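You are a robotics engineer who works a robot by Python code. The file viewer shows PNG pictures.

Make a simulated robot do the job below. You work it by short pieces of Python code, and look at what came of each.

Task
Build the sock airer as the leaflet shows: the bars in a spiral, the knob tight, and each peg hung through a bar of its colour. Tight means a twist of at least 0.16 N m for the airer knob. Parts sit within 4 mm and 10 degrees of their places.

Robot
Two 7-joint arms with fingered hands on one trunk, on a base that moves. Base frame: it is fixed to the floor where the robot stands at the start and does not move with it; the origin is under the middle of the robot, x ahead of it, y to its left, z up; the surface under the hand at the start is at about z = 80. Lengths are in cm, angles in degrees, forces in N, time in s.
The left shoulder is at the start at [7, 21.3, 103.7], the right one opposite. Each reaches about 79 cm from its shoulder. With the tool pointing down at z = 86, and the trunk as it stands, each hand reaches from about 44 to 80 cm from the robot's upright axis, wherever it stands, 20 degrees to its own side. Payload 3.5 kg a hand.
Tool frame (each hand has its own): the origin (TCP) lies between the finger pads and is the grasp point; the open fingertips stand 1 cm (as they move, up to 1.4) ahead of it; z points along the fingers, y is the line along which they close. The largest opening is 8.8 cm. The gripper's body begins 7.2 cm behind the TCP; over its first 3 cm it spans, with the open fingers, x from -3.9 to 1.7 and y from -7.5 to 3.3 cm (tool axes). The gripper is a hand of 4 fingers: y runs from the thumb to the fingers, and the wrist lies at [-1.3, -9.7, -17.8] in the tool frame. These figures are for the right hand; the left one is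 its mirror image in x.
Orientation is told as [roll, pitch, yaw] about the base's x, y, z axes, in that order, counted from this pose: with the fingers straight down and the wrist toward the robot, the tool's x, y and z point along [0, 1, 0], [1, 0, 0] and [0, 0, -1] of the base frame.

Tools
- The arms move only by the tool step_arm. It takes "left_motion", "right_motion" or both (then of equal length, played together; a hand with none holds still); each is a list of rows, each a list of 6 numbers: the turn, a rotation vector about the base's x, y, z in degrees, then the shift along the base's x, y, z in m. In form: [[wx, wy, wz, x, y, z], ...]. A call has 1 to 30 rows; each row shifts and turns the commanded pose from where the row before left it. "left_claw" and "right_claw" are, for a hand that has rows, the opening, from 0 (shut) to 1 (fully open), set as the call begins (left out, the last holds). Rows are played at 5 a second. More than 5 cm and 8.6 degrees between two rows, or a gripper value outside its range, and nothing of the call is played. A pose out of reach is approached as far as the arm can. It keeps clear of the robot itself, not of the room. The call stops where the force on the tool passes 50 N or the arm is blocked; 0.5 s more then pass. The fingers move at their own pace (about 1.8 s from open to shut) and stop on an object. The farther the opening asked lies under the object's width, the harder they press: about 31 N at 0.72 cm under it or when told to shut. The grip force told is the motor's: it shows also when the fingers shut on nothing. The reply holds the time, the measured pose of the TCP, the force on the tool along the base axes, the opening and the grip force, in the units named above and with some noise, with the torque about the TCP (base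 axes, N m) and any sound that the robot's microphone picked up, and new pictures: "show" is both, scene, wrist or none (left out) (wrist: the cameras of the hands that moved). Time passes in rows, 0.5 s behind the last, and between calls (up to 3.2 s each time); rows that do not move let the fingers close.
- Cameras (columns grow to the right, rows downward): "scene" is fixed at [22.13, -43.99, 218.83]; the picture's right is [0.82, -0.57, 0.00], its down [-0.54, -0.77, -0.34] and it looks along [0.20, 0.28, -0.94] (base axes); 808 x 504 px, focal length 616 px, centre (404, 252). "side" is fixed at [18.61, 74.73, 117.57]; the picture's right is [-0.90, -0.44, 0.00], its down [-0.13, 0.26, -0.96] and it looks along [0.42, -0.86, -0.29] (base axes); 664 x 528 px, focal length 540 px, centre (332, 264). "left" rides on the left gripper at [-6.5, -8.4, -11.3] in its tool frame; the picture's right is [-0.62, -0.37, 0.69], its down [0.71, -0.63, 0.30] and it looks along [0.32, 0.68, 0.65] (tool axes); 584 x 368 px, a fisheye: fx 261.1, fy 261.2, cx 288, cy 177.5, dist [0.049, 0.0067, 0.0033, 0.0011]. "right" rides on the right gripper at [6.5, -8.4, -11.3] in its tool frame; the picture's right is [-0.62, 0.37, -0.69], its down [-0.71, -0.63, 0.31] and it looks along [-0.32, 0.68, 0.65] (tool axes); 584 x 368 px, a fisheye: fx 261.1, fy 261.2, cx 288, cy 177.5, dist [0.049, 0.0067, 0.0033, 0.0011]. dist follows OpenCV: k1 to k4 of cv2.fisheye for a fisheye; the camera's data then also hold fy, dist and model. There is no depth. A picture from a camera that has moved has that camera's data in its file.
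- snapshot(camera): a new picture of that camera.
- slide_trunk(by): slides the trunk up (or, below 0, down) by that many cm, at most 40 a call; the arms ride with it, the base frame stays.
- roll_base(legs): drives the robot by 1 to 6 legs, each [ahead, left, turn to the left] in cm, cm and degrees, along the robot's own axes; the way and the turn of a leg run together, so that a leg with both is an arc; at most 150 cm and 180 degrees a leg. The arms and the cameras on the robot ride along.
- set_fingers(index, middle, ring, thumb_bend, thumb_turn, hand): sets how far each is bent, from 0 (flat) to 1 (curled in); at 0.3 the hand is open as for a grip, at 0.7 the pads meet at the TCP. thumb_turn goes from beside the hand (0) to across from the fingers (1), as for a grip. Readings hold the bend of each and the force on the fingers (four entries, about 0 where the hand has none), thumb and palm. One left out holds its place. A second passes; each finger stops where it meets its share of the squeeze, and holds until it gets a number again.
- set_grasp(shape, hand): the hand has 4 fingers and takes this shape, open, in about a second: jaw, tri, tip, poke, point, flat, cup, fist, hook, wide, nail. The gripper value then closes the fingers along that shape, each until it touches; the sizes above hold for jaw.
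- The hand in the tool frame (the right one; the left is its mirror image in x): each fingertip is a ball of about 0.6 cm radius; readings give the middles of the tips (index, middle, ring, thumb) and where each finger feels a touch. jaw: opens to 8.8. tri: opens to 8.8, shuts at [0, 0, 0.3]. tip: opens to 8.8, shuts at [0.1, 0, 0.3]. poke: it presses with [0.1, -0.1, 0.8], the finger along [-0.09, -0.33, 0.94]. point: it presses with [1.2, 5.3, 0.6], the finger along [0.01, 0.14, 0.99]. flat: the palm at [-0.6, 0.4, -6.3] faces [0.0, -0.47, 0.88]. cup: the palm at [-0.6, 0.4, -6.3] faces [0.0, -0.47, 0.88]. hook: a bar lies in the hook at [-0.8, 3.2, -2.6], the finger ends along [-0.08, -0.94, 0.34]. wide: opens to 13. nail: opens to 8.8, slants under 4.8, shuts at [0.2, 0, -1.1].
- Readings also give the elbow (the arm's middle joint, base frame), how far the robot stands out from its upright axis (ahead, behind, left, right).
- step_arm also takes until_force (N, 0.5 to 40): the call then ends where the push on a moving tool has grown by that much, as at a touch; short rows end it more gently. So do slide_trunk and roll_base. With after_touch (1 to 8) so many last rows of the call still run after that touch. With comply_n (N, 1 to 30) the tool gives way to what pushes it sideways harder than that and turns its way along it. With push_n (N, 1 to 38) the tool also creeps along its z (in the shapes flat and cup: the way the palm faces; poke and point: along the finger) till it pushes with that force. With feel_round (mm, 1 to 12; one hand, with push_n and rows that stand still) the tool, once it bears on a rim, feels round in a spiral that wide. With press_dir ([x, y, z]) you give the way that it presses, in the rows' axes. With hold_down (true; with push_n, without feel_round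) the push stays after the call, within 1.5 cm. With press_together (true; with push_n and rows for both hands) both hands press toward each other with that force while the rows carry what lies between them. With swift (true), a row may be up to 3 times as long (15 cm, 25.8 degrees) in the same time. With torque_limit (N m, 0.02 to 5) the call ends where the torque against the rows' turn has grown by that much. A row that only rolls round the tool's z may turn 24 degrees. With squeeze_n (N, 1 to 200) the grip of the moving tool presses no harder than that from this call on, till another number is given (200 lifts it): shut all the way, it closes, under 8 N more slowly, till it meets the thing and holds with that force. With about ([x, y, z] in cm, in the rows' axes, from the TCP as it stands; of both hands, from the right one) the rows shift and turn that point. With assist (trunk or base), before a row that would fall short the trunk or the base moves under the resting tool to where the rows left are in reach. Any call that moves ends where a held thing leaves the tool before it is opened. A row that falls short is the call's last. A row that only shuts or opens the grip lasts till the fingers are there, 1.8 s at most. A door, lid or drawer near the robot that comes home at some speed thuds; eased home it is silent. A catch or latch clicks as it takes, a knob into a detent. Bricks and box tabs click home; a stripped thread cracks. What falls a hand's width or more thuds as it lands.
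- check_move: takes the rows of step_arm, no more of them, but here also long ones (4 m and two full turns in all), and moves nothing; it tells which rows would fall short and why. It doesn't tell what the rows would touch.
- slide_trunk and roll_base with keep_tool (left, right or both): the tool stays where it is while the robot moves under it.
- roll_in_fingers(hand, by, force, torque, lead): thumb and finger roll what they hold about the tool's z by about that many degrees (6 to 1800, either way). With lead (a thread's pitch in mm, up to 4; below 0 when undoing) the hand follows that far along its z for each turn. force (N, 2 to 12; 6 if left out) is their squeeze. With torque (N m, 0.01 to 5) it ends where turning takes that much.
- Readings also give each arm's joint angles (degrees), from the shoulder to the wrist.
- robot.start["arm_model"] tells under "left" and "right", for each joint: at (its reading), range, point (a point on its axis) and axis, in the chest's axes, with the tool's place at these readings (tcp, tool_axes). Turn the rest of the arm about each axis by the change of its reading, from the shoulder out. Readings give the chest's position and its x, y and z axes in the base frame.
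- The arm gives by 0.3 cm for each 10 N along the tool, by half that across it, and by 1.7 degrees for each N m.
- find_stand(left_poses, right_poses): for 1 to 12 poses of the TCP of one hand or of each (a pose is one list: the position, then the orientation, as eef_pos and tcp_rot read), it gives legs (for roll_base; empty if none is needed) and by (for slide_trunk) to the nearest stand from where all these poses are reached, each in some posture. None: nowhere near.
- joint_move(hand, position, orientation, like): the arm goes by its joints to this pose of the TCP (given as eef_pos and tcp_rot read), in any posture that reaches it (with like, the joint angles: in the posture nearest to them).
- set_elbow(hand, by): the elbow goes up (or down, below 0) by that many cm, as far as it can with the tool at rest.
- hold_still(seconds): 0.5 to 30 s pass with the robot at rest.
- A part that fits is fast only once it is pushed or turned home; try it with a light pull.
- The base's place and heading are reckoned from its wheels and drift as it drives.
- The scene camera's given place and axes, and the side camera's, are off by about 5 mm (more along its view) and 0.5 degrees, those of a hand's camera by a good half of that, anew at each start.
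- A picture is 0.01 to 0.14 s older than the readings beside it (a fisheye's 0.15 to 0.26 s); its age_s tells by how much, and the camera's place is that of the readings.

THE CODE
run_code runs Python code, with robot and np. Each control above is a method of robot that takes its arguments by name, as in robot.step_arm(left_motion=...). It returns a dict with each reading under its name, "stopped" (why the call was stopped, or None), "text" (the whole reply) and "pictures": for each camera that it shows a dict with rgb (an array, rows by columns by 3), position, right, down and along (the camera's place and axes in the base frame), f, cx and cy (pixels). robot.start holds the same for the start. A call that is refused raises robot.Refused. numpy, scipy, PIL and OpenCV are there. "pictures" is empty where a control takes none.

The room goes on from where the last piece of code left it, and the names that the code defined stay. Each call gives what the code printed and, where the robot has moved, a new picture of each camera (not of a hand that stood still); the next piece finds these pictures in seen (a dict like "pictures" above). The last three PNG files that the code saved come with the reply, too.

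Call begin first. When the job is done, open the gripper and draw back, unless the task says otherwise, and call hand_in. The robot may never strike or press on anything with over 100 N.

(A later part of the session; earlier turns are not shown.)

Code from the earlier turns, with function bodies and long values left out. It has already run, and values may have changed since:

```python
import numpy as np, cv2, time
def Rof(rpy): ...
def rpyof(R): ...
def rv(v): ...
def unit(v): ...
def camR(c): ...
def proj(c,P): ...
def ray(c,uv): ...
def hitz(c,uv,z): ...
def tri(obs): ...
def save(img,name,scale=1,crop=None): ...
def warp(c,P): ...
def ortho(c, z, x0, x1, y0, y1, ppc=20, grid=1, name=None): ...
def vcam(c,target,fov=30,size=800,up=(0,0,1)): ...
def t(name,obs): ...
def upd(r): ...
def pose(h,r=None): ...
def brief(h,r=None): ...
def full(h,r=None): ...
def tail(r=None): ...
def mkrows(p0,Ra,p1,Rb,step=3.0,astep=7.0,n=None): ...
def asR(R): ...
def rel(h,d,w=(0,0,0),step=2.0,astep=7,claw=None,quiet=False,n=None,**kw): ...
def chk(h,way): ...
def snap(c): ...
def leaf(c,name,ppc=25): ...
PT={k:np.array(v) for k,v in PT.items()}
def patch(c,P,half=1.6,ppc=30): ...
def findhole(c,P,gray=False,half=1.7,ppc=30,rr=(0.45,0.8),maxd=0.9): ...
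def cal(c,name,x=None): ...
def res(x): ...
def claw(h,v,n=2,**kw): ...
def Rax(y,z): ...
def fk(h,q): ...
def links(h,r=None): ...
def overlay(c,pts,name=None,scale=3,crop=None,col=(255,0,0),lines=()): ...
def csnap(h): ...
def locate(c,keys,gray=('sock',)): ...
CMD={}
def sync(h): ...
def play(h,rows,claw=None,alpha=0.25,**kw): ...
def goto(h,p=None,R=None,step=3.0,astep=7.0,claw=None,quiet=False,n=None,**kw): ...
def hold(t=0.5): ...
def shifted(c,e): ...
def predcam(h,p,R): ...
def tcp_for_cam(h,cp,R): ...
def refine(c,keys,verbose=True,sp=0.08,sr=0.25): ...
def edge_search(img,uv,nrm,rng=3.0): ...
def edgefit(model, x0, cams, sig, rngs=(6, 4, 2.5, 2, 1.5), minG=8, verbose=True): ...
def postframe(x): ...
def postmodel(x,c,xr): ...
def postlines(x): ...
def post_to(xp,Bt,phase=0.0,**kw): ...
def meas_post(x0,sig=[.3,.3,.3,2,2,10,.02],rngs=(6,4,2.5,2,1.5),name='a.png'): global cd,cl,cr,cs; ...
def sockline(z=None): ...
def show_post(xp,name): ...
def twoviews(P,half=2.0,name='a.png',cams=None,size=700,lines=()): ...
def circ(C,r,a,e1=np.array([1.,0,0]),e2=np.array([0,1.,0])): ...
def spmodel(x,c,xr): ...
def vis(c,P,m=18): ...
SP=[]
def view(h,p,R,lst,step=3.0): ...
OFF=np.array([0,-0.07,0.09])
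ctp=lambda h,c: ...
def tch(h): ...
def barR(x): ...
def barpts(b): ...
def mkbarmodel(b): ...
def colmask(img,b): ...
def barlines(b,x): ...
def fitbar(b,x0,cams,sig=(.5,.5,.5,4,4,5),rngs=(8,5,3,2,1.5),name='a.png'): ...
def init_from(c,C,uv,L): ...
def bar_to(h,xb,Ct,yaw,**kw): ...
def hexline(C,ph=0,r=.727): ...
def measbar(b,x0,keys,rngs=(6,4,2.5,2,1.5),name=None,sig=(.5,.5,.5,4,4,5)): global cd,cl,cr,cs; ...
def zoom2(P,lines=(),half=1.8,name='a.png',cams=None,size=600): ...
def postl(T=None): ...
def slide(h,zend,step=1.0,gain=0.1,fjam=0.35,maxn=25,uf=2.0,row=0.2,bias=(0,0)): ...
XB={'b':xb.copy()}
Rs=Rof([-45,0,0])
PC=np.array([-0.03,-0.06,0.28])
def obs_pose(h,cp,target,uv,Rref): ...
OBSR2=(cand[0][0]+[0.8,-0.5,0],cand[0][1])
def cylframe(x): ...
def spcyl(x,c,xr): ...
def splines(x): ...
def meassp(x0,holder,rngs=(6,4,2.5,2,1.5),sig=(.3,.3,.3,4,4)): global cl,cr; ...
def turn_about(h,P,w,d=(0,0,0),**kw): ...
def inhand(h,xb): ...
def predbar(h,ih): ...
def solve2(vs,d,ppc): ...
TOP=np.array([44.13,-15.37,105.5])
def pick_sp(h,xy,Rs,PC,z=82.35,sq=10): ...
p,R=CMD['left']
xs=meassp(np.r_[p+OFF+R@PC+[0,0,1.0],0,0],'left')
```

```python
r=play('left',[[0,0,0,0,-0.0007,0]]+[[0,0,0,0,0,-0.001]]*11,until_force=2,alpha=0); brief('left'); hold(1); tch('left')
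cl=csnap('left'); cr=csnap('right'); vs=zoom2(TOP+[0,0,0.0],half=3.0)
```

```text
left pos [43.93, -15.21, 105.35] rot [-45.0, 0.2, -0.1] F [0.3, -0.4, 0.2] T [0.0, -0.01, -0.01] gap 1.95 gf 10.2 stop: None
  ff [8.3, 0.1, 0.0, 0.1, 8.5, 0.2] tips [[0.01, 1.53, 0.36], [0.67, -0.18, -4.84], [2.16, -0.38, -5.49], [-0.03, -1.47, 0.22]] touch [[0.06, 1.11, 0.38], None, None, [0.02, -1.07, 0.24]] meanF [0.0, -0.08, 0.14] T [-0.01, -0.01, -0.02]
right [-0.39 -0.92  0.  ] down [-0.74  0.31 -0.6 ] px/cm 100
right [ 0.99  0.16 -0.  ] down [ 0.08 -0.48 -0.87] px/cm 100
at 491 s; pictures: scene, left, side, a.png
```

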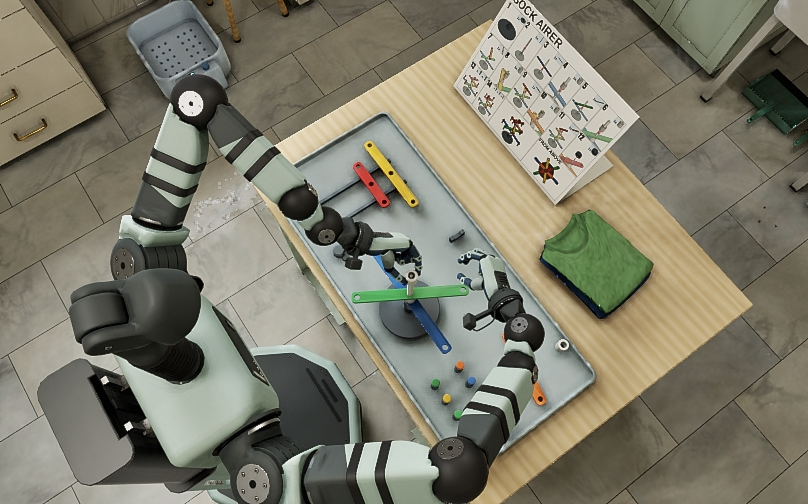

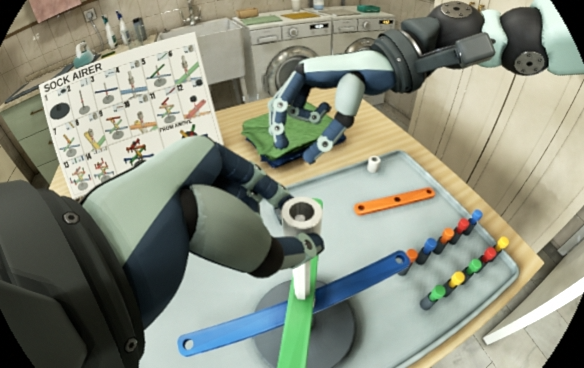

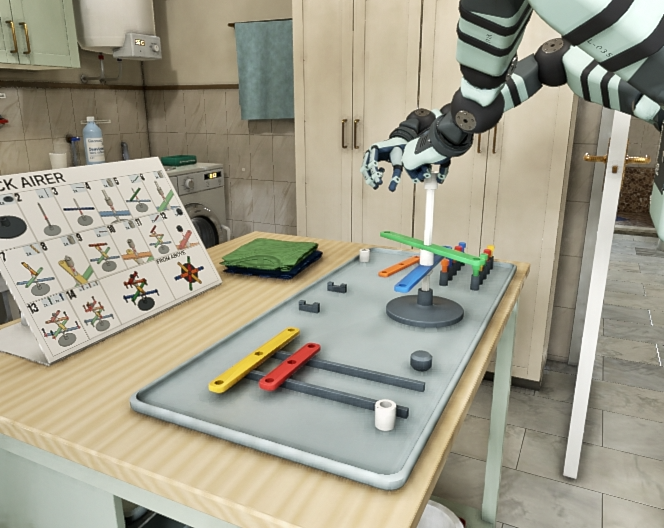

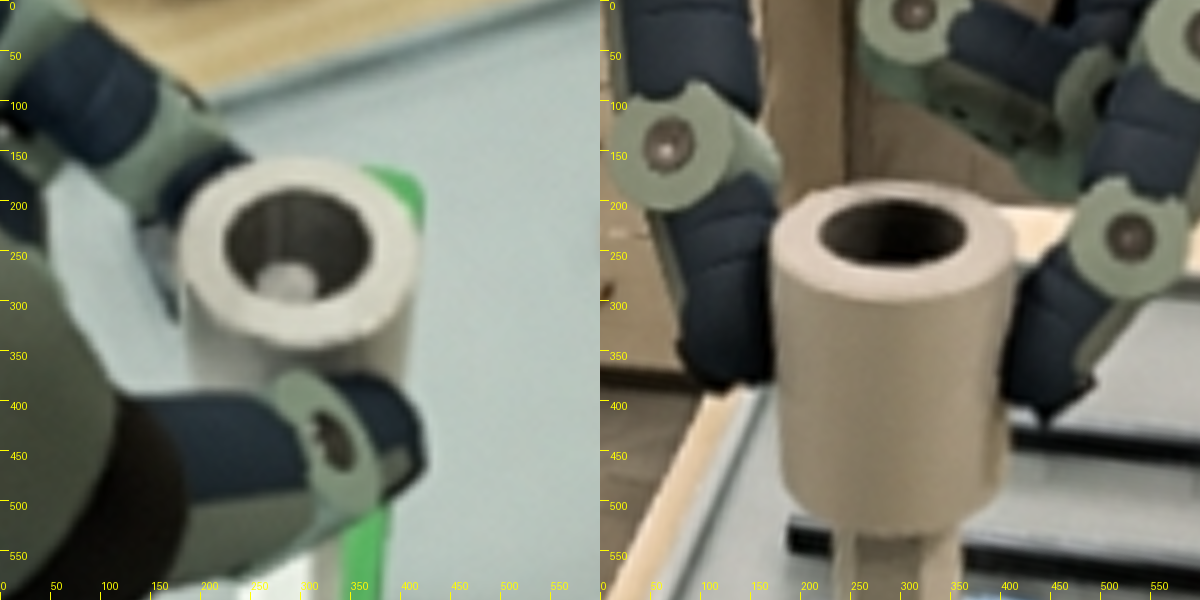

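```python
ok=slide('left',95.9,step=1.6,fjam=1.8,uf=3.0,row=0.25,gain=0.07); print(ok)
if ok:
    r=rel('left',[0,0,-0.9],step=0.1,until_force=3.0); hold(.6); tch('left')
    claw('left',0.46,n=3); tail()
    rel('left',[0,4,3],step=1.0,until_force=4); goto('left',[50,4,103],[-25,0,0],step=2)
    goto('left',[57,18,95],[0,0,0],step=2.5); upd(robot.set_grasp(shape='tri',hand='left'))
    Pg=np.array([59.83-0.034,15.1+5.25,82.40])-OFF
    goto('left',Pg+[0,0,5],[0,0,0.37],claw=0.42,step=2); hold(1); links('left')
    c=csnap('left'); print(locate(c,['y1','y2','r1','r2']))
```

```text
0 [ 44.1  -15.21 103.62] [44.09, -15.17, 103.71] [-0.19  0.04  0.28]  
1 [ 44.1  -15.21 102.02] [44.08, -15.19, 102.02] [-0.81  2.11 -0.62]  
2 [ 44.05 -15.09 100.42] [44.09, -15.17, 100.49] [ 0.13  0.07 -0.15]  
3 [ 44.05 -15.09  98.82] [43.97, -15.3, 98.83] [0.7  0.68 0.01]  
4 [ 44.1  -15.04  97.22] [43.97, -15.09, 97.16] [ 0.16 -0.07 -0.26]  
5 [ 44.1  -15.04  95.9 ] [44.1, -15.02, 95.91] [ 0.07 -0.08 -0.08]  
True
left pos [44.01, -15.08, 95.35] rot [-45.0, 0.1, -0.2] F [0.8, 0.4, 1.9] T [-0.01, -0.02, -0.02] gap 1.98 gf 9.8 stop: stopped in row 9 (left hand): the force on the tool changed by as much as was asked; the commanded pose now lies on the row's line, as far along as the tool got
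  ff [9.0, 0.0, 0.0, 0.0, 9.0, 0.0] tips [[0.09, 1.39, 0.26], [0.67, -0.18, -4.84], [2.16, -0.38, -5.49], [-0.08, -1.47, 0.26]] touch [[0.04, 1.06, 0.34], None, None, [-0.09, -1.12, 0.18]] meanF [-0.3, 0.1, 1.24] T [0.01, -0.01, -0.01]
left joints allow a turn about the tool's z of: [220.0, -230.0]
left pos [44.1, -10.99, 98.31] rot [-45.0, 0.2, -0.2] F [0.0, 0.2, -0.4] T [0.01, -0.01, -0.02] gap 4.06 gf 0.1 stop: None
left pos [50.08, 3.98, 102.99] rot [-25.2, -0.1, 0.0] F [0.2, 0.7, -0.2] T [0.04, 0.01, -0.01] gap 4.06 gf 0.1 stop: None
left pos [56.95, 18.03, 94.83] rot [-0.3, -0.2, -0.1] F [-0.2, -0.7, -0.2] T [0.03, -0.04, -0.01] gap 4.06 gf 0.1 stop: None
left pos [59.7, 20.46, 87.3] rot [0.0, -0.1, 0.5] F [-0.1, 0.3, -0.3] T [-0.02, 0.01, 0.01] gap 3.55 gf 0.1 stop: None
left q [116.4, 37.1, 27.5, 85.0, 20.9, 4.3, -39.0] elbow [ 28.3  27.2 124.2] j5 [ 45.7  22.1 111.3] j6 [ 49.8  21.8 105.3] j7 [ 53.1  21.8 100.9] tcp [59.6 20.6 87.5]
(array([-0.013, -0.15 ,  0.103]), 2, np.float64(0.4844057574585463))
at 523 s; pictures: scene, left, side
```

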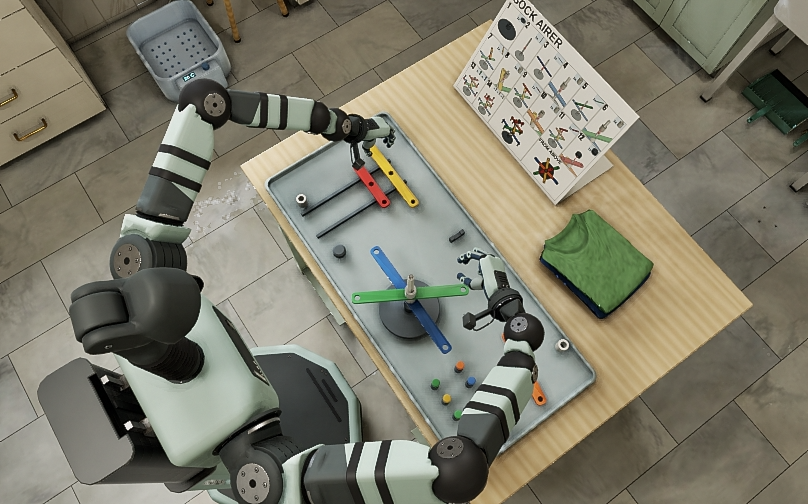

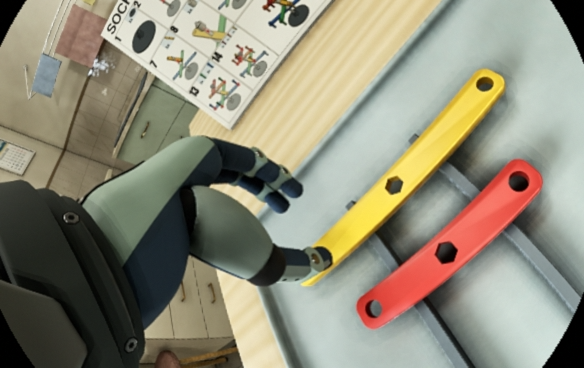

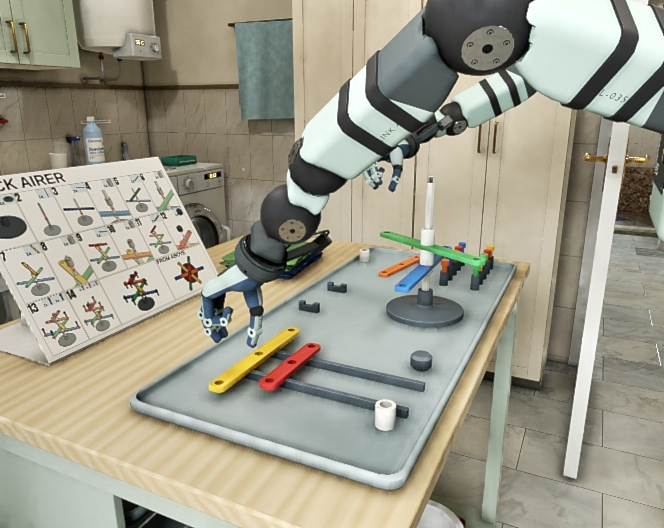

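```python
r=goto('left',Pg+[0.12,0,0],[0,0,0.37],step=0.5,until_force=3)
claw('left',0.0,n=3,squeeze_n=13); hold(1); brief('left'); tch('left')
rel('left',[0,0,3],step=0.6); hold(1); tch('left')
PT['G0']=XB['g'][:3]-11.2*barR(XB['g'])[:,0]; PT['G2']=XB['g'][:3]+11.2*barR(XB['g'])[:,0]
LM=['o0','o1','o2','r1','r2','B0','B2','G0','G2']
cl=refine(csnap('left'),LM); cs=csnap('scene'); cd=csnap('side')
xb=fitbar('y',np.r_[59.8,15.1,85.3,-89.6,2,0],[cl,cs,cd]); IH=inhand('left',xb); print(IH)
```

```text
left pos [59.9, 20.38, 82.33] rot [0.0, -0.1, 0.5] F [0.8, 0.6, -0.2] T [-0.01, -0.01, 0.02] gap 3.69 gf 0.1 stop: None
left pos [59.9, 20.4, 82.35] rot [0.0, -0.1, 0.5] F [0.1, 0.9, 0.0] T [-0.02, 0.0, 0.0] gap 1.95 gf 9.4 stop: None
  ff [5.1, 3.5, 0.1, 0.0, 8.0, 0.1] tips [[-0.66, 1.47, 0.46], [0.66, 1.53, 0.25], [2.09, -0.51, -5.41], [0.01, -1.7, 0.18]] touch [[-0.82, 1.19, 0.42], [0.66, 1.2, 0.26], None, [0.01, -1.29, 0.12]] meanF [0.22, 0.65, 0.08] T [-0.02, 0.0, 0.0]
left pos [59.86, 20.42, 85.21] rot [0.1, -0.1, 0.4] F [0.7, -0.7, -0.7] T [0.0, 0.04, 0.04] gap 1.95 gf 9.2 stop: None
  ff [4.3, 3.4, 0.1, 0.1, 7.7, 0.0] tips [[-0.66, 1.47, 0.46], [0.66, 1.53, 0.25], [2.09, -0.46, -5.48], [-0.01, -1.73, 0.17]] touch [[-0.68, 1.04, 0.38], [0.76, 1.1, 0.4], None, [-0.03, -1.33, 0.21]] meanF [-0.01, 0.09, -0.3] T [0.02, 0.02, -0.02]
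refine ['r1'] [ 0.093 -0.107 -0.02   0.129  0.18  -0.14 ] maxres 0.2
  n 71 of 71 med|r| 0.22
  n 82 of 83 med|r| 0.23
  n 93 of 94 med|r| 0.26
bar [ 59.913  14.97   84.949 -89.766   5.086  -0.38 ]
(array([-5.443, -0.024,  0.337]), array([[-0.996, -0.002, -0.088],
       [-0.003,  1.   ,  0.007],
       [ 0.088,  0.007, -0.996]]))
at 531 s; pictures: scene, left, side, a.png
```

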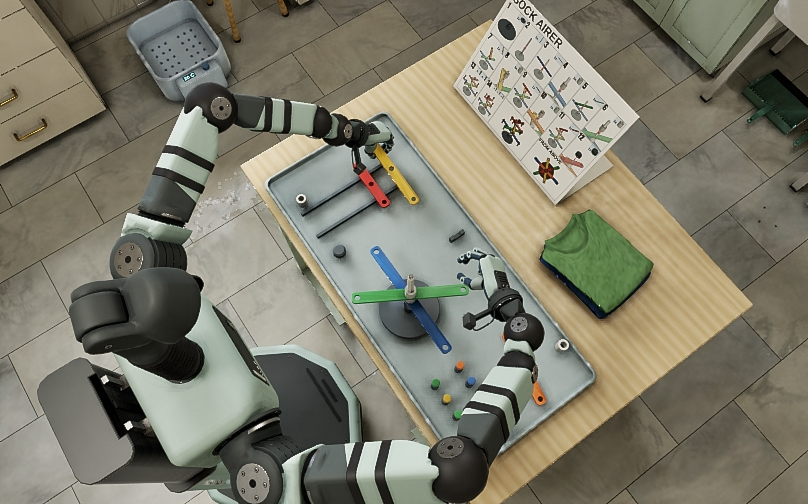

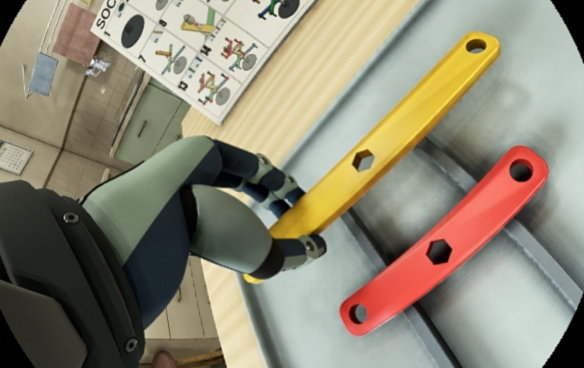

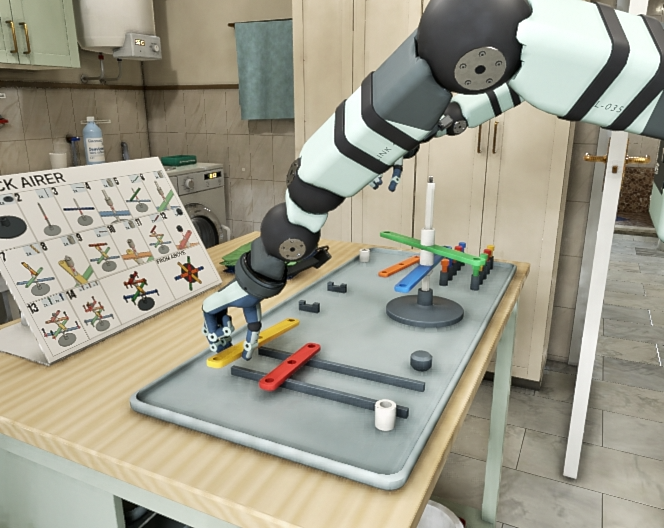

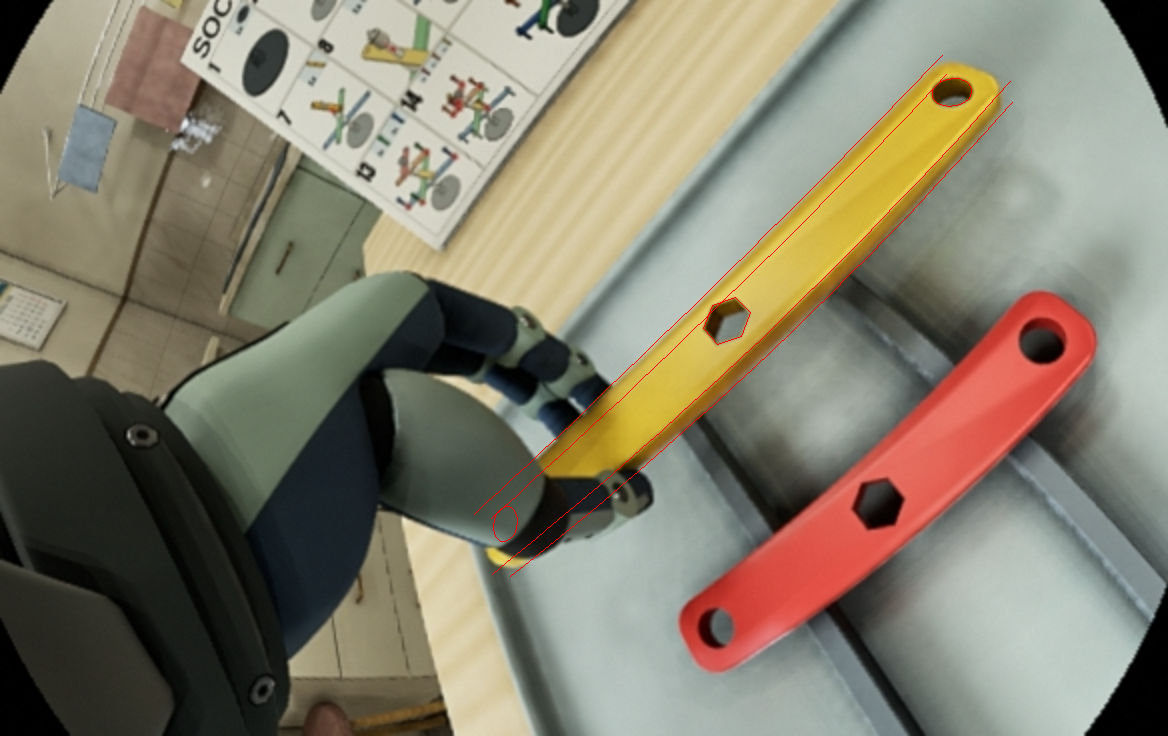

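```python
claw('left',0.0,n=3,squeeze_n=15); tail(); hold(1); brief('left'); tch('left')
goto('right',OBSR2[0]+[2,-2,1.5],OBSR2[1])
goto('left',[58,16,111],None,step=1.5); hold(.6); tch('left')
goto('left',[53,-6,111],[0,0,-60],step=1.5,astep=4); hold(1); tch('left'); links('left')
xb=measbar('y',predbar('left',IH),LM,rngs=(12,8,5,2.5,1.5),name='a.png'); IH=inhand('left',xb); print(IH)
```

```text
left joints allow a turn about the tool's z of: [80.0, -80.0]
left pos [59.87, 20.41, 85.18] rot [0.0, -0.1, 0.5] F [0.3, -0.7, -0.4] T [0.02, 0.01, -0.02] gap 2.03 gf 10.4 stop: None
  ff [5.3, 4.4, 0.0, 0.1, 9.6, 0.1] tips [[-0.76, 1.48, 0.34], [0.79, 1.55, 0.35], [2.09, -0.46, -5.48], [0.04, -1.68, 0.23]] touch [[-0.74, 1.15, 0.31], [0.87, 1.19, 0.28], None, [-0.03, -1.32, 0.19]] meanF [-0.11, -0.05, -0.23] T [0.02, 0.01, -0.02]
right pos [55.9, -21.0, 104.47] rot [38.3, -16.9, 44.2] F [-0.6, 0.4, 0.4] T [-0.02, 0.03, 0.0] gap 1.6 gf 0.1 stop: None
left pos [57.84, 15.78, 111.1] rot [0.1, -0.2, 0.5] F [0.0, 0.7, 0.3] T [0.03, -0.01, -0.02] gap 2.03 gf 10.7 stop: None
  ff [5.2, 4.2, 0.0, 0.1, 9.4, 0.0] tips [[-0.76, 1.48, 0.34], [0.79, 1.55, 0.35], [2.09, -0.46, -5.48], [0.04, -1.68, 0.23]] touch [[-0.71, 1.09, 0.29], [0.81, 1.17, 0.26], None, [0.06, -1.2, 0.21]] meanF [-0.29, -0.08, -0.26] T [0.02, 0.02, -0.01]
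left pos [52.88, -6.06, 111.03] rot [-0.2, 0.1, -59.8] F [-1.1, 0.0, 0.1] T [0.03, -0.01, -0.02] gap 2.03 gf 10.7 stop: None
  ff [5.3, 4.1, 0.0, 0.0, 9.4, 0.0] tips [[-0.76, 1.48, 0.34], [0.83, 1.48, 0.33], [2.09, -0.46, -5.48], [0.04, -1.68, 0.23]] touch [[-0.74, 1.09, 0.33], [0.8, 1.18, 0.3], None, [-0.02, -1.25, 0.18]] meanF [-0.02, 0.27, -0.59] T [0.01, -0.04, -0.03]
left q [138.7, 21.2, 45.7, 87.7, 22.0, -36.3, -60.6] elbow [ 25.5  19.1 135.6] j5 [ 43.2   5.7 132.3] j6 [ 49.    3.1 128.9] j7 [ 50.6   0.3 124.5] tcp [ 52.7  -5.9 111.1]
  n 79 of 79 med|r| 0.22
  n 54 of 56 med|r| 0.19
  n 82 of 82 med|r| 0.27
  n 103 of 104 med|r| 0.23
bar [  48.412   -8.593  110.914 -151.091    4.658    1.416]
(array([-5.236, -0.051,  0.098]), array([[-0.996, -0.022, -0.082],
       [-0.02 ,  0.999, -0.027],
       [ 0.082, -0.025, -0.996]]))
at 543 s; pictures: scene, right, left, side, a.png
```

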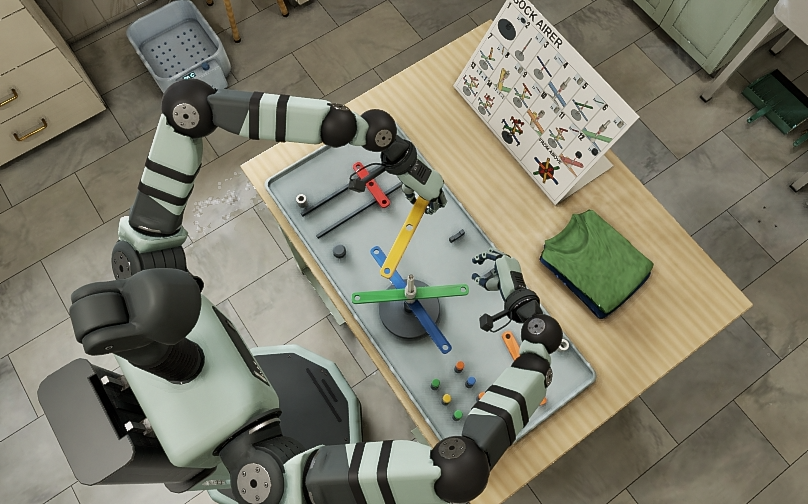

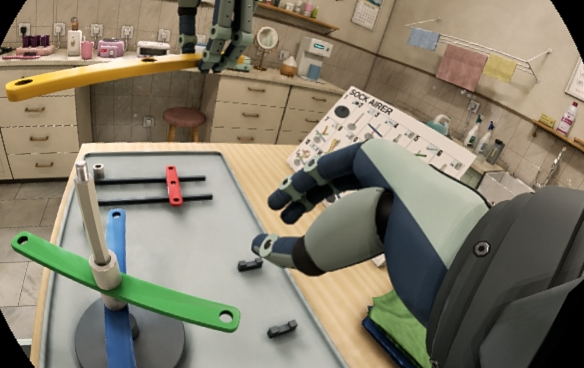

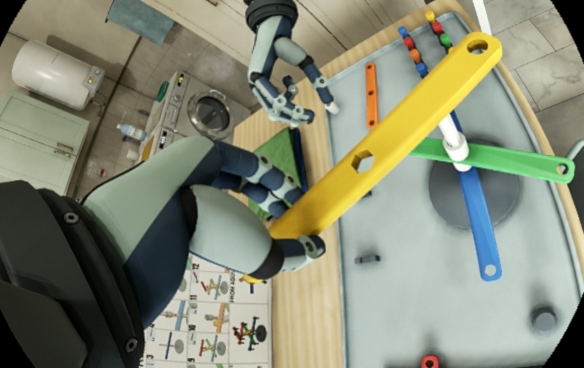

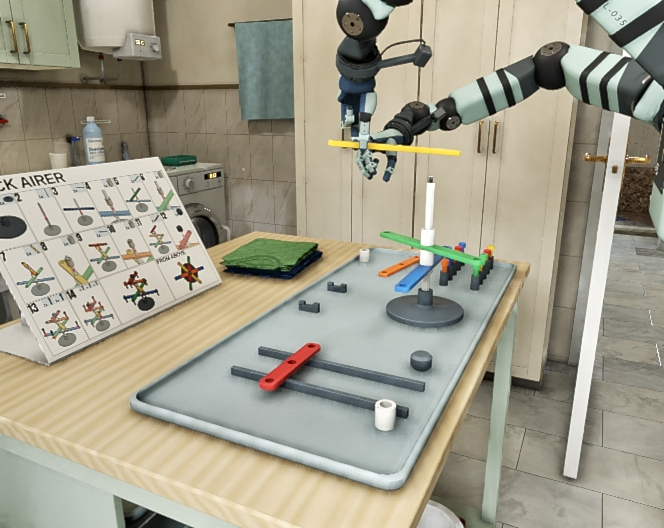

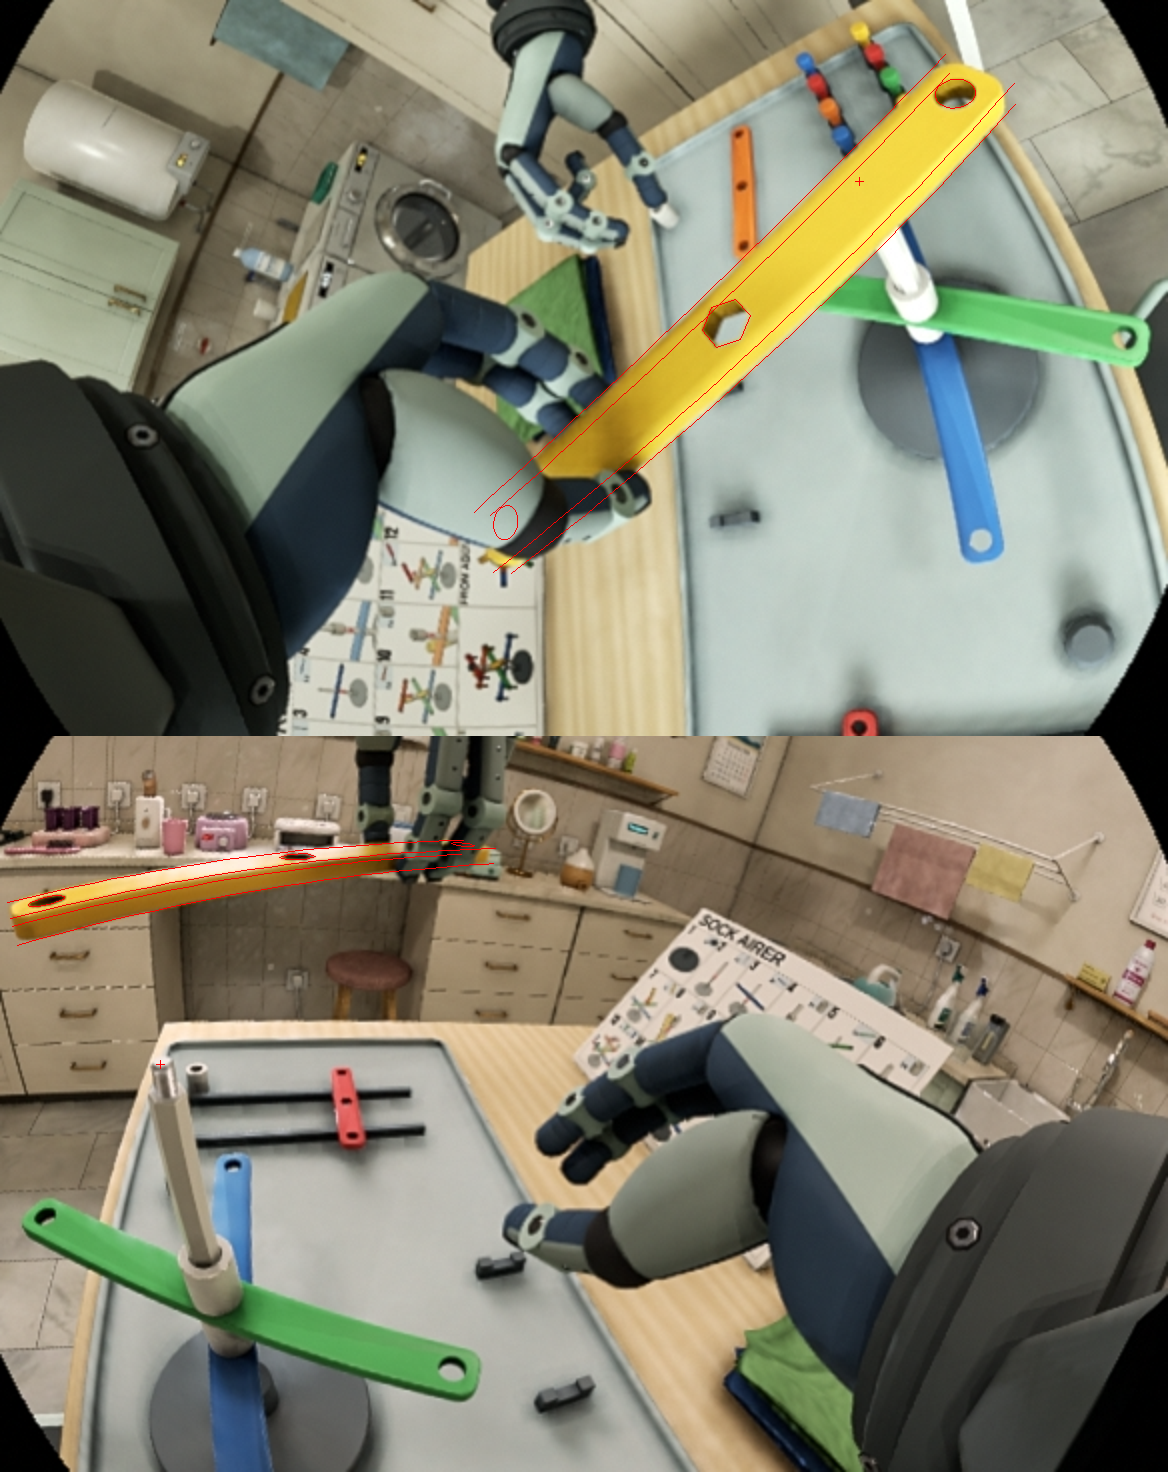

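```python
bar_to('left',xb,TOP+[0,0,2.5],-150.3,step=1.2,astep=2); rel('left',[0,0,-1.1],step=.4,until_force=2,quiet=True); hold(1)
xb=measbar('y',np.r_[TOP+[0,0,1.4],-150,0,0],LM)
if np.linalg.norm(xb[:2]-TOP[:2])<0.6:
    bar_to('left',xb,TOP+[0,0,1.2],-150.3,step=.3,astep=1); rel('left',[0,0,-1.15],step=.2,until_force=1.5,alpha=0); hold(1); tch('left')
    xb=measbar('y',np.r_[TOP+[0,0,.05],-150,0,0],LM)
vs=zoom2(TOP,half=1.5)
```

```text
left pos [48.52, -12.66, 107.74] rot [-4.7, 1.3, -59.5] F [0.3, 0.8, -0.3] T [0.05, -0.03, -0.04] gap 2.03 gf 10.4 stop: None
  n 79 of 79 med|r| 0.25
  n 35 of 35 med|r| 0.49
  n 82 of 82 med|r| 0.22
  n 103 of 103 med|r| 0.22
bar [  44.128  -15.386  106.897 -150.544    0.553   -0.134]
left pos [48.53, -12.78, 106.51] rot [-5.1, 1.1, -58.9] F [0.9, -0.1, -0.3] T [0.03, -0.01, -0.05] gap 2.03 gf 10.3 stop: None
left pos [48.55, -12.72, 105.22] rot [-5.1, 1.2, -58.9] F [-0.4, 0.2, -0.3] T [0.02, -0.03, -0.02] gap 2.03 gf 10.7 stop: None
  ff [5.2, 4.2, 0.1, 0.0, 9.3, 0.1] tips [[-0.76, 1.48, 0.34], [0.83, 1.48, 0.33], [2.09, -0.46, -5.48], [0.04, -1.68, 0.23]] touch [[-0.69, 1.06, 0.28], [0.82, 1.15, 0.41], None, [-0.01, -1.21, 0.19]] meanF [0.34, -0.3, -0.25] T [0.0, 0.01, 0.01]
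  n 79 of 79 med|r| 0.23
  n 44 of 45 med|r| 0.31
  n 82 of 82 med|r| 0.31
  n 102 of 103 med|r| 0.31
bar [  44.059  -15.339  105.499 -150.257    0.198   -0.687]
right [-0.83 -0.55  0.  ] down [-0.45  0.68 -0.58] px/cm 200
right [ 0.97  0.26 -0.  ] down [ 0.13 -0.48 -0.87] px/cm 200
at 550 s; pictures: scene, left, side, a.png
```

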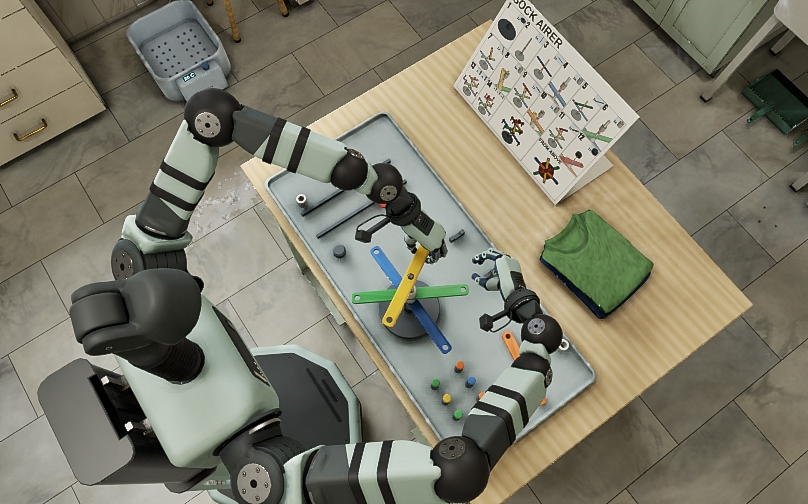

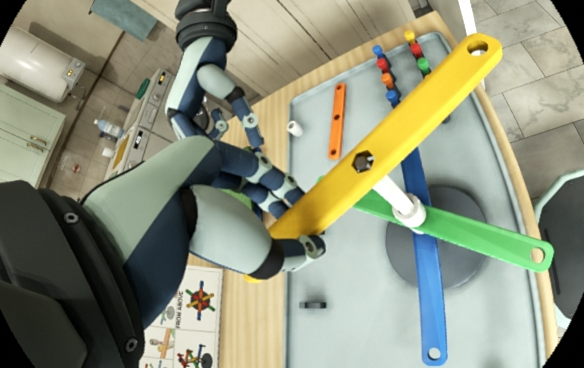

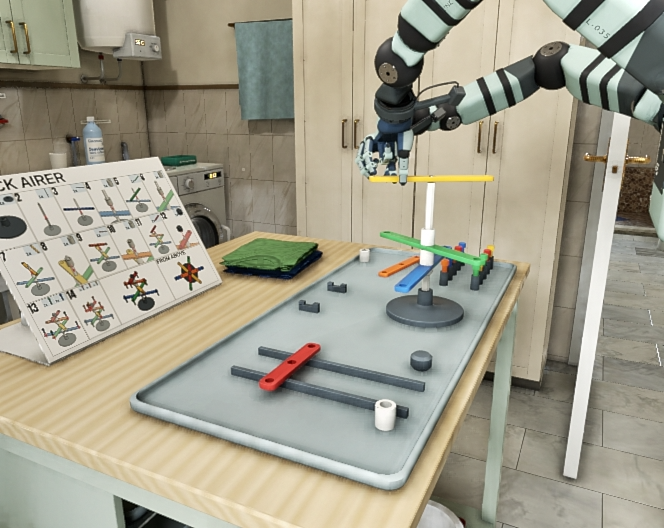

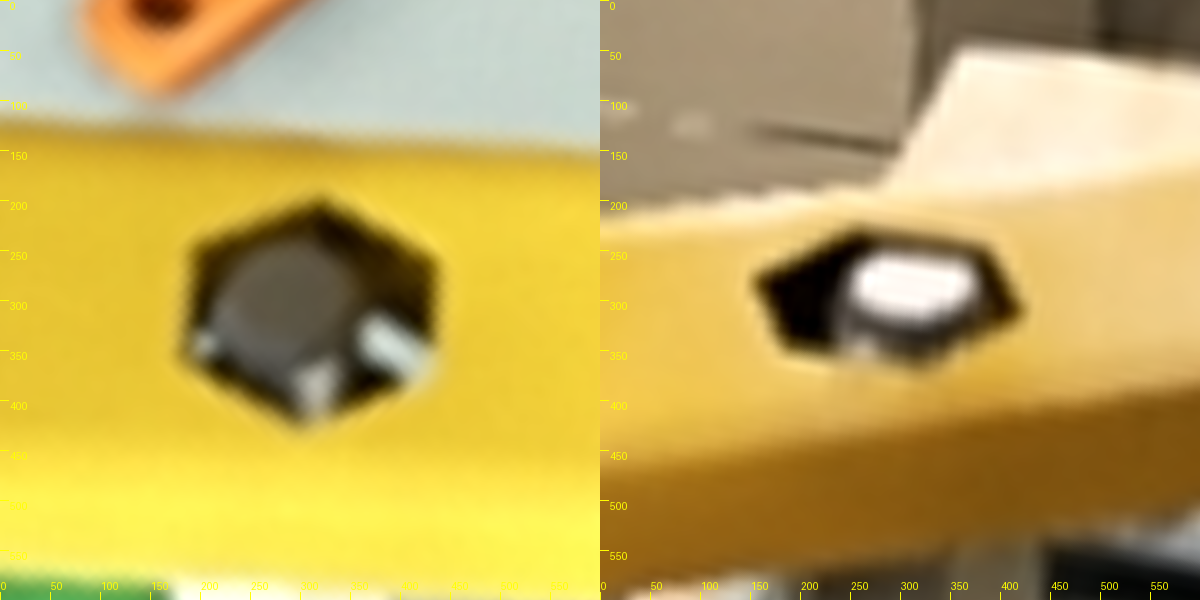

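```python
d=solve2(vs,[(21,21),(-26,11)],200)
rel('left',[-d[0]*.8,-d[1]*.8,-0.1],n=3,until_force=1.5); hold(1)
cl=csnap('left'); cr=csnap('right'); vs=zoom2(TOP,half=1.5)
```

```text
offset [-0.131 -0.    -0.081] res [ 0.004  0.001  0.004 -0.001]
left pos [48.71, -12.71, 105.13] rot [-5.1, 1.2, -58.9] F [-0.1, 0.1, 0.1] T [0.03, -0.04, -0.01] gap 2.03 gf 10.5 stop: None
right [-0.85 -0.53  0.  ] down [-0.43  0.69 -0.58] px/cm 200
right [ 0.97  0.26 -0.  ] down [ 0.13 -0.48 -0.87] px/cm 200
at 552 s; pictures: scene, side, a.png
```

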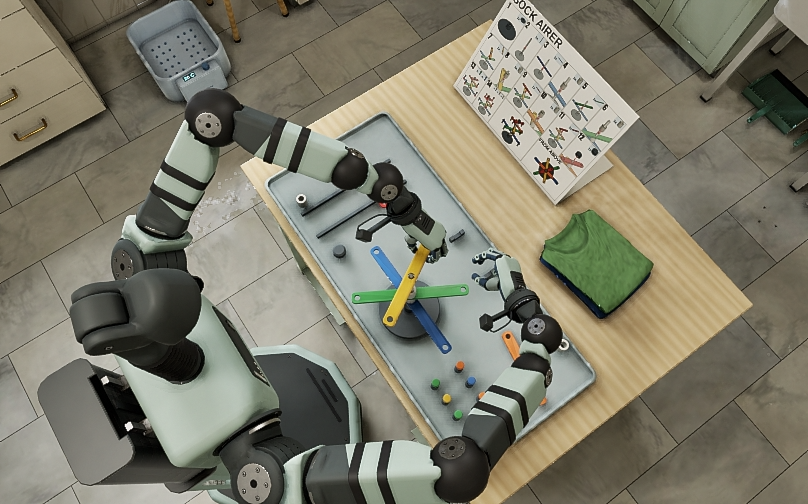

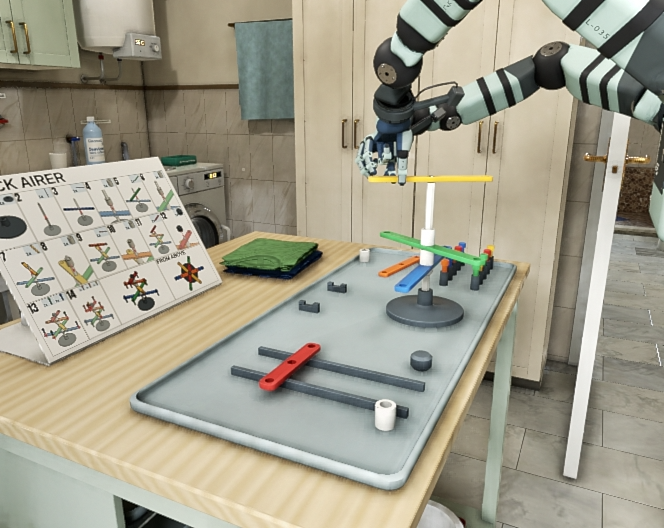

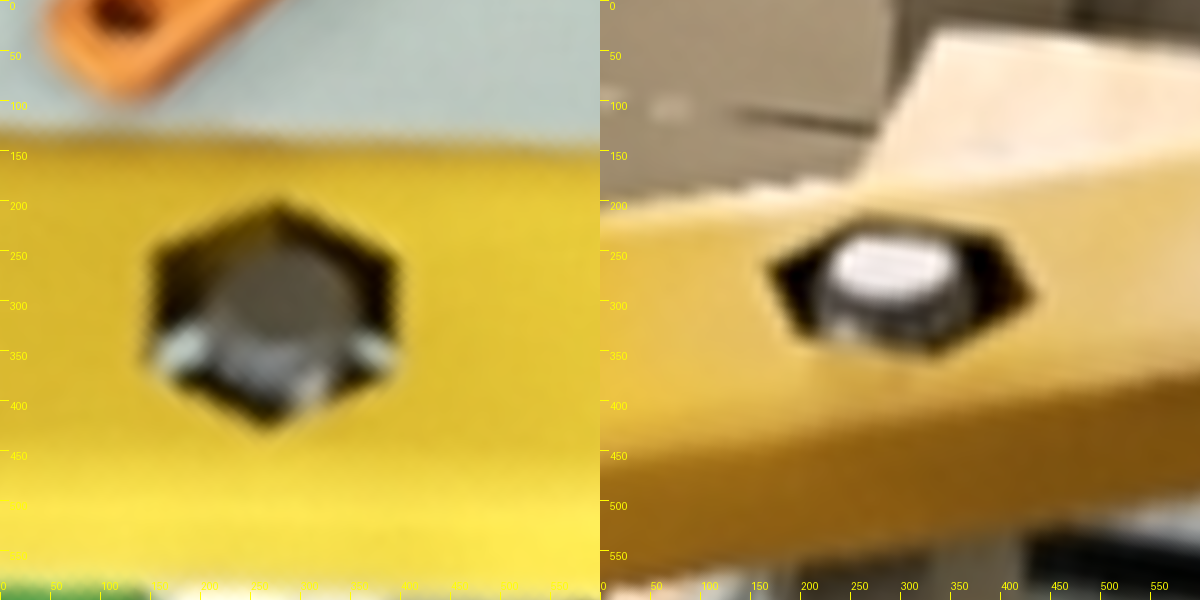

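```python
d=solve2(vs,[(-11,22),(8,17)],200)
r=play('left',[[0,0,0,-d[0]*.007,-d[1]*.007,-0.0005]]+[[0,0,0,0,0,-0.0007]]*9,until_force=1.5,alpha=0); brief('left'); hold(1); tch('left')
xb=measbar('y',np.r_[44.1,-15.33,104.8,-150,0,0],LM)
vs=zoom2(TOP-[0,0,.5],half=1.5)
```

```text
offset [ 0.024  0.065 -0.13 ] res [ 0.  0.  0. -0.]
left pos [48.63, -12.88, 104.57] rot [-5.1, 1.1, -58.9] F [0.0, 0.0, -0.6] T [0.01, 0.01, -0.02] gap 2.04 gf 10.4 stop: None
  ff [4.2, 4.9, 0.0, 0.0, 9.3, 0.1] tips [[-0.73, 1.49, 0.4], [0.7, 1.46, 0.29], [2.09, -0.46, -5.48], [0.04, -1.68, 0.23]] touch [[-0.78, 1.12, 0.4], [0.72, 1.13, 0.4], None, [0.0, -1.29, 0.21]] meanF [-0.18, 0.13, -0.31] T [0.03, 0.01, 0.02]
  n 79 of 79 med|r| 0.25
  n 39 of 40 med|r| 0.48
  n 82 of 82 med|r| 0.27
  n 103 of 103 med|r| 0.34
bar [  44.217  -15.339  104.448 -151.186    2.632   -1.612]
right [-0.85 -0.53  0.  ] down [-0.43  0.69 -0.58] px/cm 200
right [ 0.97  0.26 -0.  ] down [ 0.13 -0.49 -0.86] px/cm 200
at 555 s; pictures: scene, left, side, a.png
```

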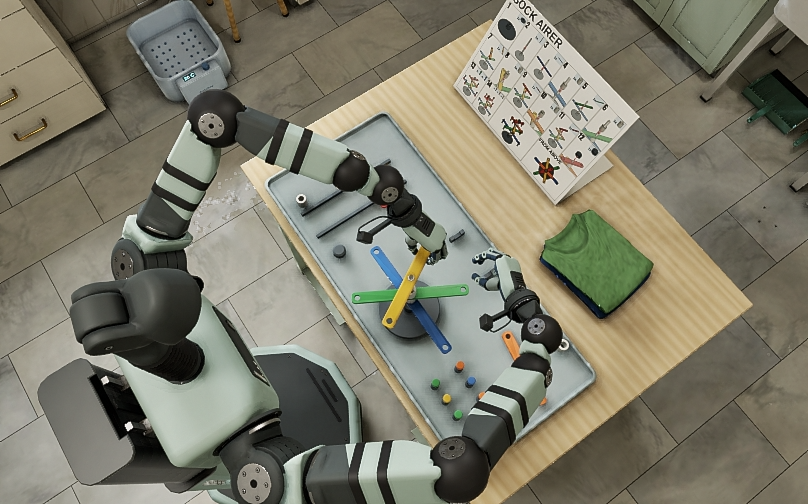

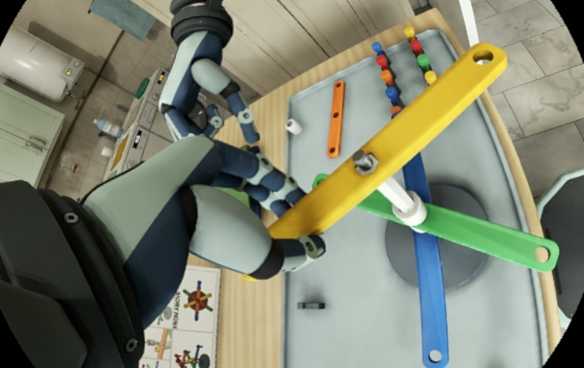

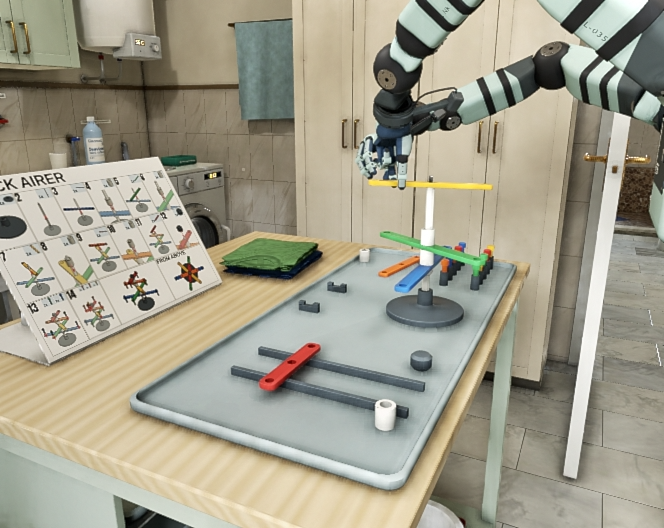

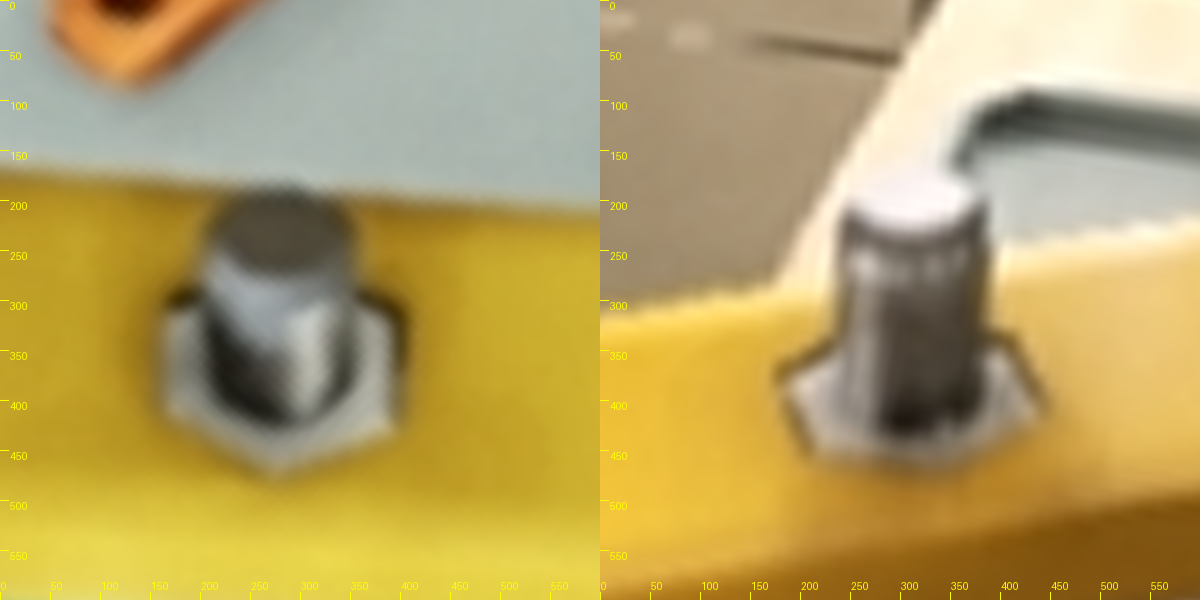

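```python
ok=slide('left',97.6,step=0.8,fjam=0.45,uf=2.0,gain=0.07); print(ok); links('left'); tch('left')
xb=measbar('y',np.r_[44.15,-15.33,CMD['left'][0][2],-150,1,0],LM,rngs=(10,6,4,2.5,1.5))
if ok and abs(xb[2]-97.4)<0.5:
    r=rel('left',[0,0,-0.6],step=0.1,until_force=2.0); hold(.6); tch('left')
    claw('left',0.45,n=3); tail()
    rel('left',[1.0,0.6,3],step=1.0,until_force=4); rel('left',[3,5,5],step=1.5,until_force=4); hold(1)
    xb=measbar('y',np.r_[44.15,-15.33,97.13,-150,0,0],LM,rngs=(8,6,4,2.5,1.5),name='a.png'); XB['y']=xb.copy()
```

```text
0 [ 48.69 -12.72 103.61] [48.64, -12.75, 103.7] [ 0.57  0.02 -0.33]  
1 [ 48.73 -12.72 102.81] [48.71, -12.75, 102.95] [0.4  1.02 0.03]  
2 [ 48.76 -12.64 102.01] [48.92, -12.66, 102.13] [-0.7   0.4  -0.39]  
3 [ 48.71 -12.62 101.21] [48.75, -12.71, 101.32] [ 0.26  0.43 -0.61]  
4 [ 48.72 -12.59 100.41] [48.68, -12.69, 100.49] [-0.58 -0.16 -0.63]  
5 [ 48.68 -12.59  99.61] [48.62, -12.53, 99.7] [-0.14 -0.28 -0.47]  
6 [ 48.68 -12.61  98.81] [48.8, -12.63, 98.89] [-0.62 -0.09 -0.13]  
7 [ 48.64 -12.61  98.01] [48.73, -12.65, 98.11] [ 0.25 -0.44 -0.18]  
8 [ 48.64 -12.64  97.6 ] [48.69, -12.72, 97.69] [ 0.38 -0.1  -0.43]  
True
left q [124.6, 15.9, 47.4, 97.8, 17.4, -15.8, -54.4] elbow [ 30.2  16.3 130.6] j5 [ 42.4   0.4 120.6] j6 [ 46.   -3.2 115.5] j7 [ 47.3  -6.2 111. ] tcp [ 48.4 -12.7  97.7]
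  ff [4.8, 4.3, 0.0, 0.0, 8.9, 0.1] tips [[-0.74, 1.48, 0.35], [0.68, 1.48, 0.33], [2.09, -0.46, -5.48], [0.03, -1.68, 0.15]] touch [[-0.73, 1.18, 0.24], [0.76, 1.17, 0.32], None, [0.0, -1.34, 0.28]] meanF [0.38, -0.1, -0.43] T [0.04, -0.05, 0.0]
  n 69 of 69 med|r| 0.21
  n 44 of 48 med|r| 0.64
  n 78 of 81 med|r| 0.23
  n 103 of 103 med|r| 0.37
bar [  44.13   -15.388   97.73  -150.647    1.439   -0.498]
left pos [48.67, -12.68, 96.96] rot [-5.1, 1.1, -58.9] F [0.1, 1.2, -0.9] T [0.02, -0.01, -0.01] gap 2.07 gf 10.1 stop: None
  ff [5.5, 4.3, 0.1, 0.0, 9.5, 0.1] tips [[-0.74, 1.48, 0.35], [0.75, 1.55, 0.16], [2.09, -0.46, -5.48], [0.03, -1.68, 0.15]] touch [[-0.75, 1.07, 0.2], [0.87, 1.16, 0.14], None, [0.08, -1.33, 0.23]] meanF [1.0, -0.04, 0.06] T [0.03, 0.01, 0.01]
left joints allow a turn about the tool's z of: [110.0, -100.0]
left pos [49.55, -12.04, 99.95] rot [-5.1, 1.1, -58.9] F [-0.3, 0.3, -0.4] T [0.0, -0.01, -0.03] gap 3.97 gf 0.2 stop: None
left pos [52.56, -7.01, 105.0] rot [-5.1, 1.1, -58.9] F [-0.4, 0.2, 0.0] T [0.03, -0.01, -0.02] gap 3.97 gf 0.1 stop: None
  n 98 of 98 med|r| 0.31
  n 71 of 74 med|r| 0.32
  n 100 of 103 med|r| 0.3
  n 104 of 104 med|r| 0.34
bar [  44.124  -15.365   97.147 -149.631    0.042    0.03 ]
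at 585 s; pictures: scene, left, side, a.png
```

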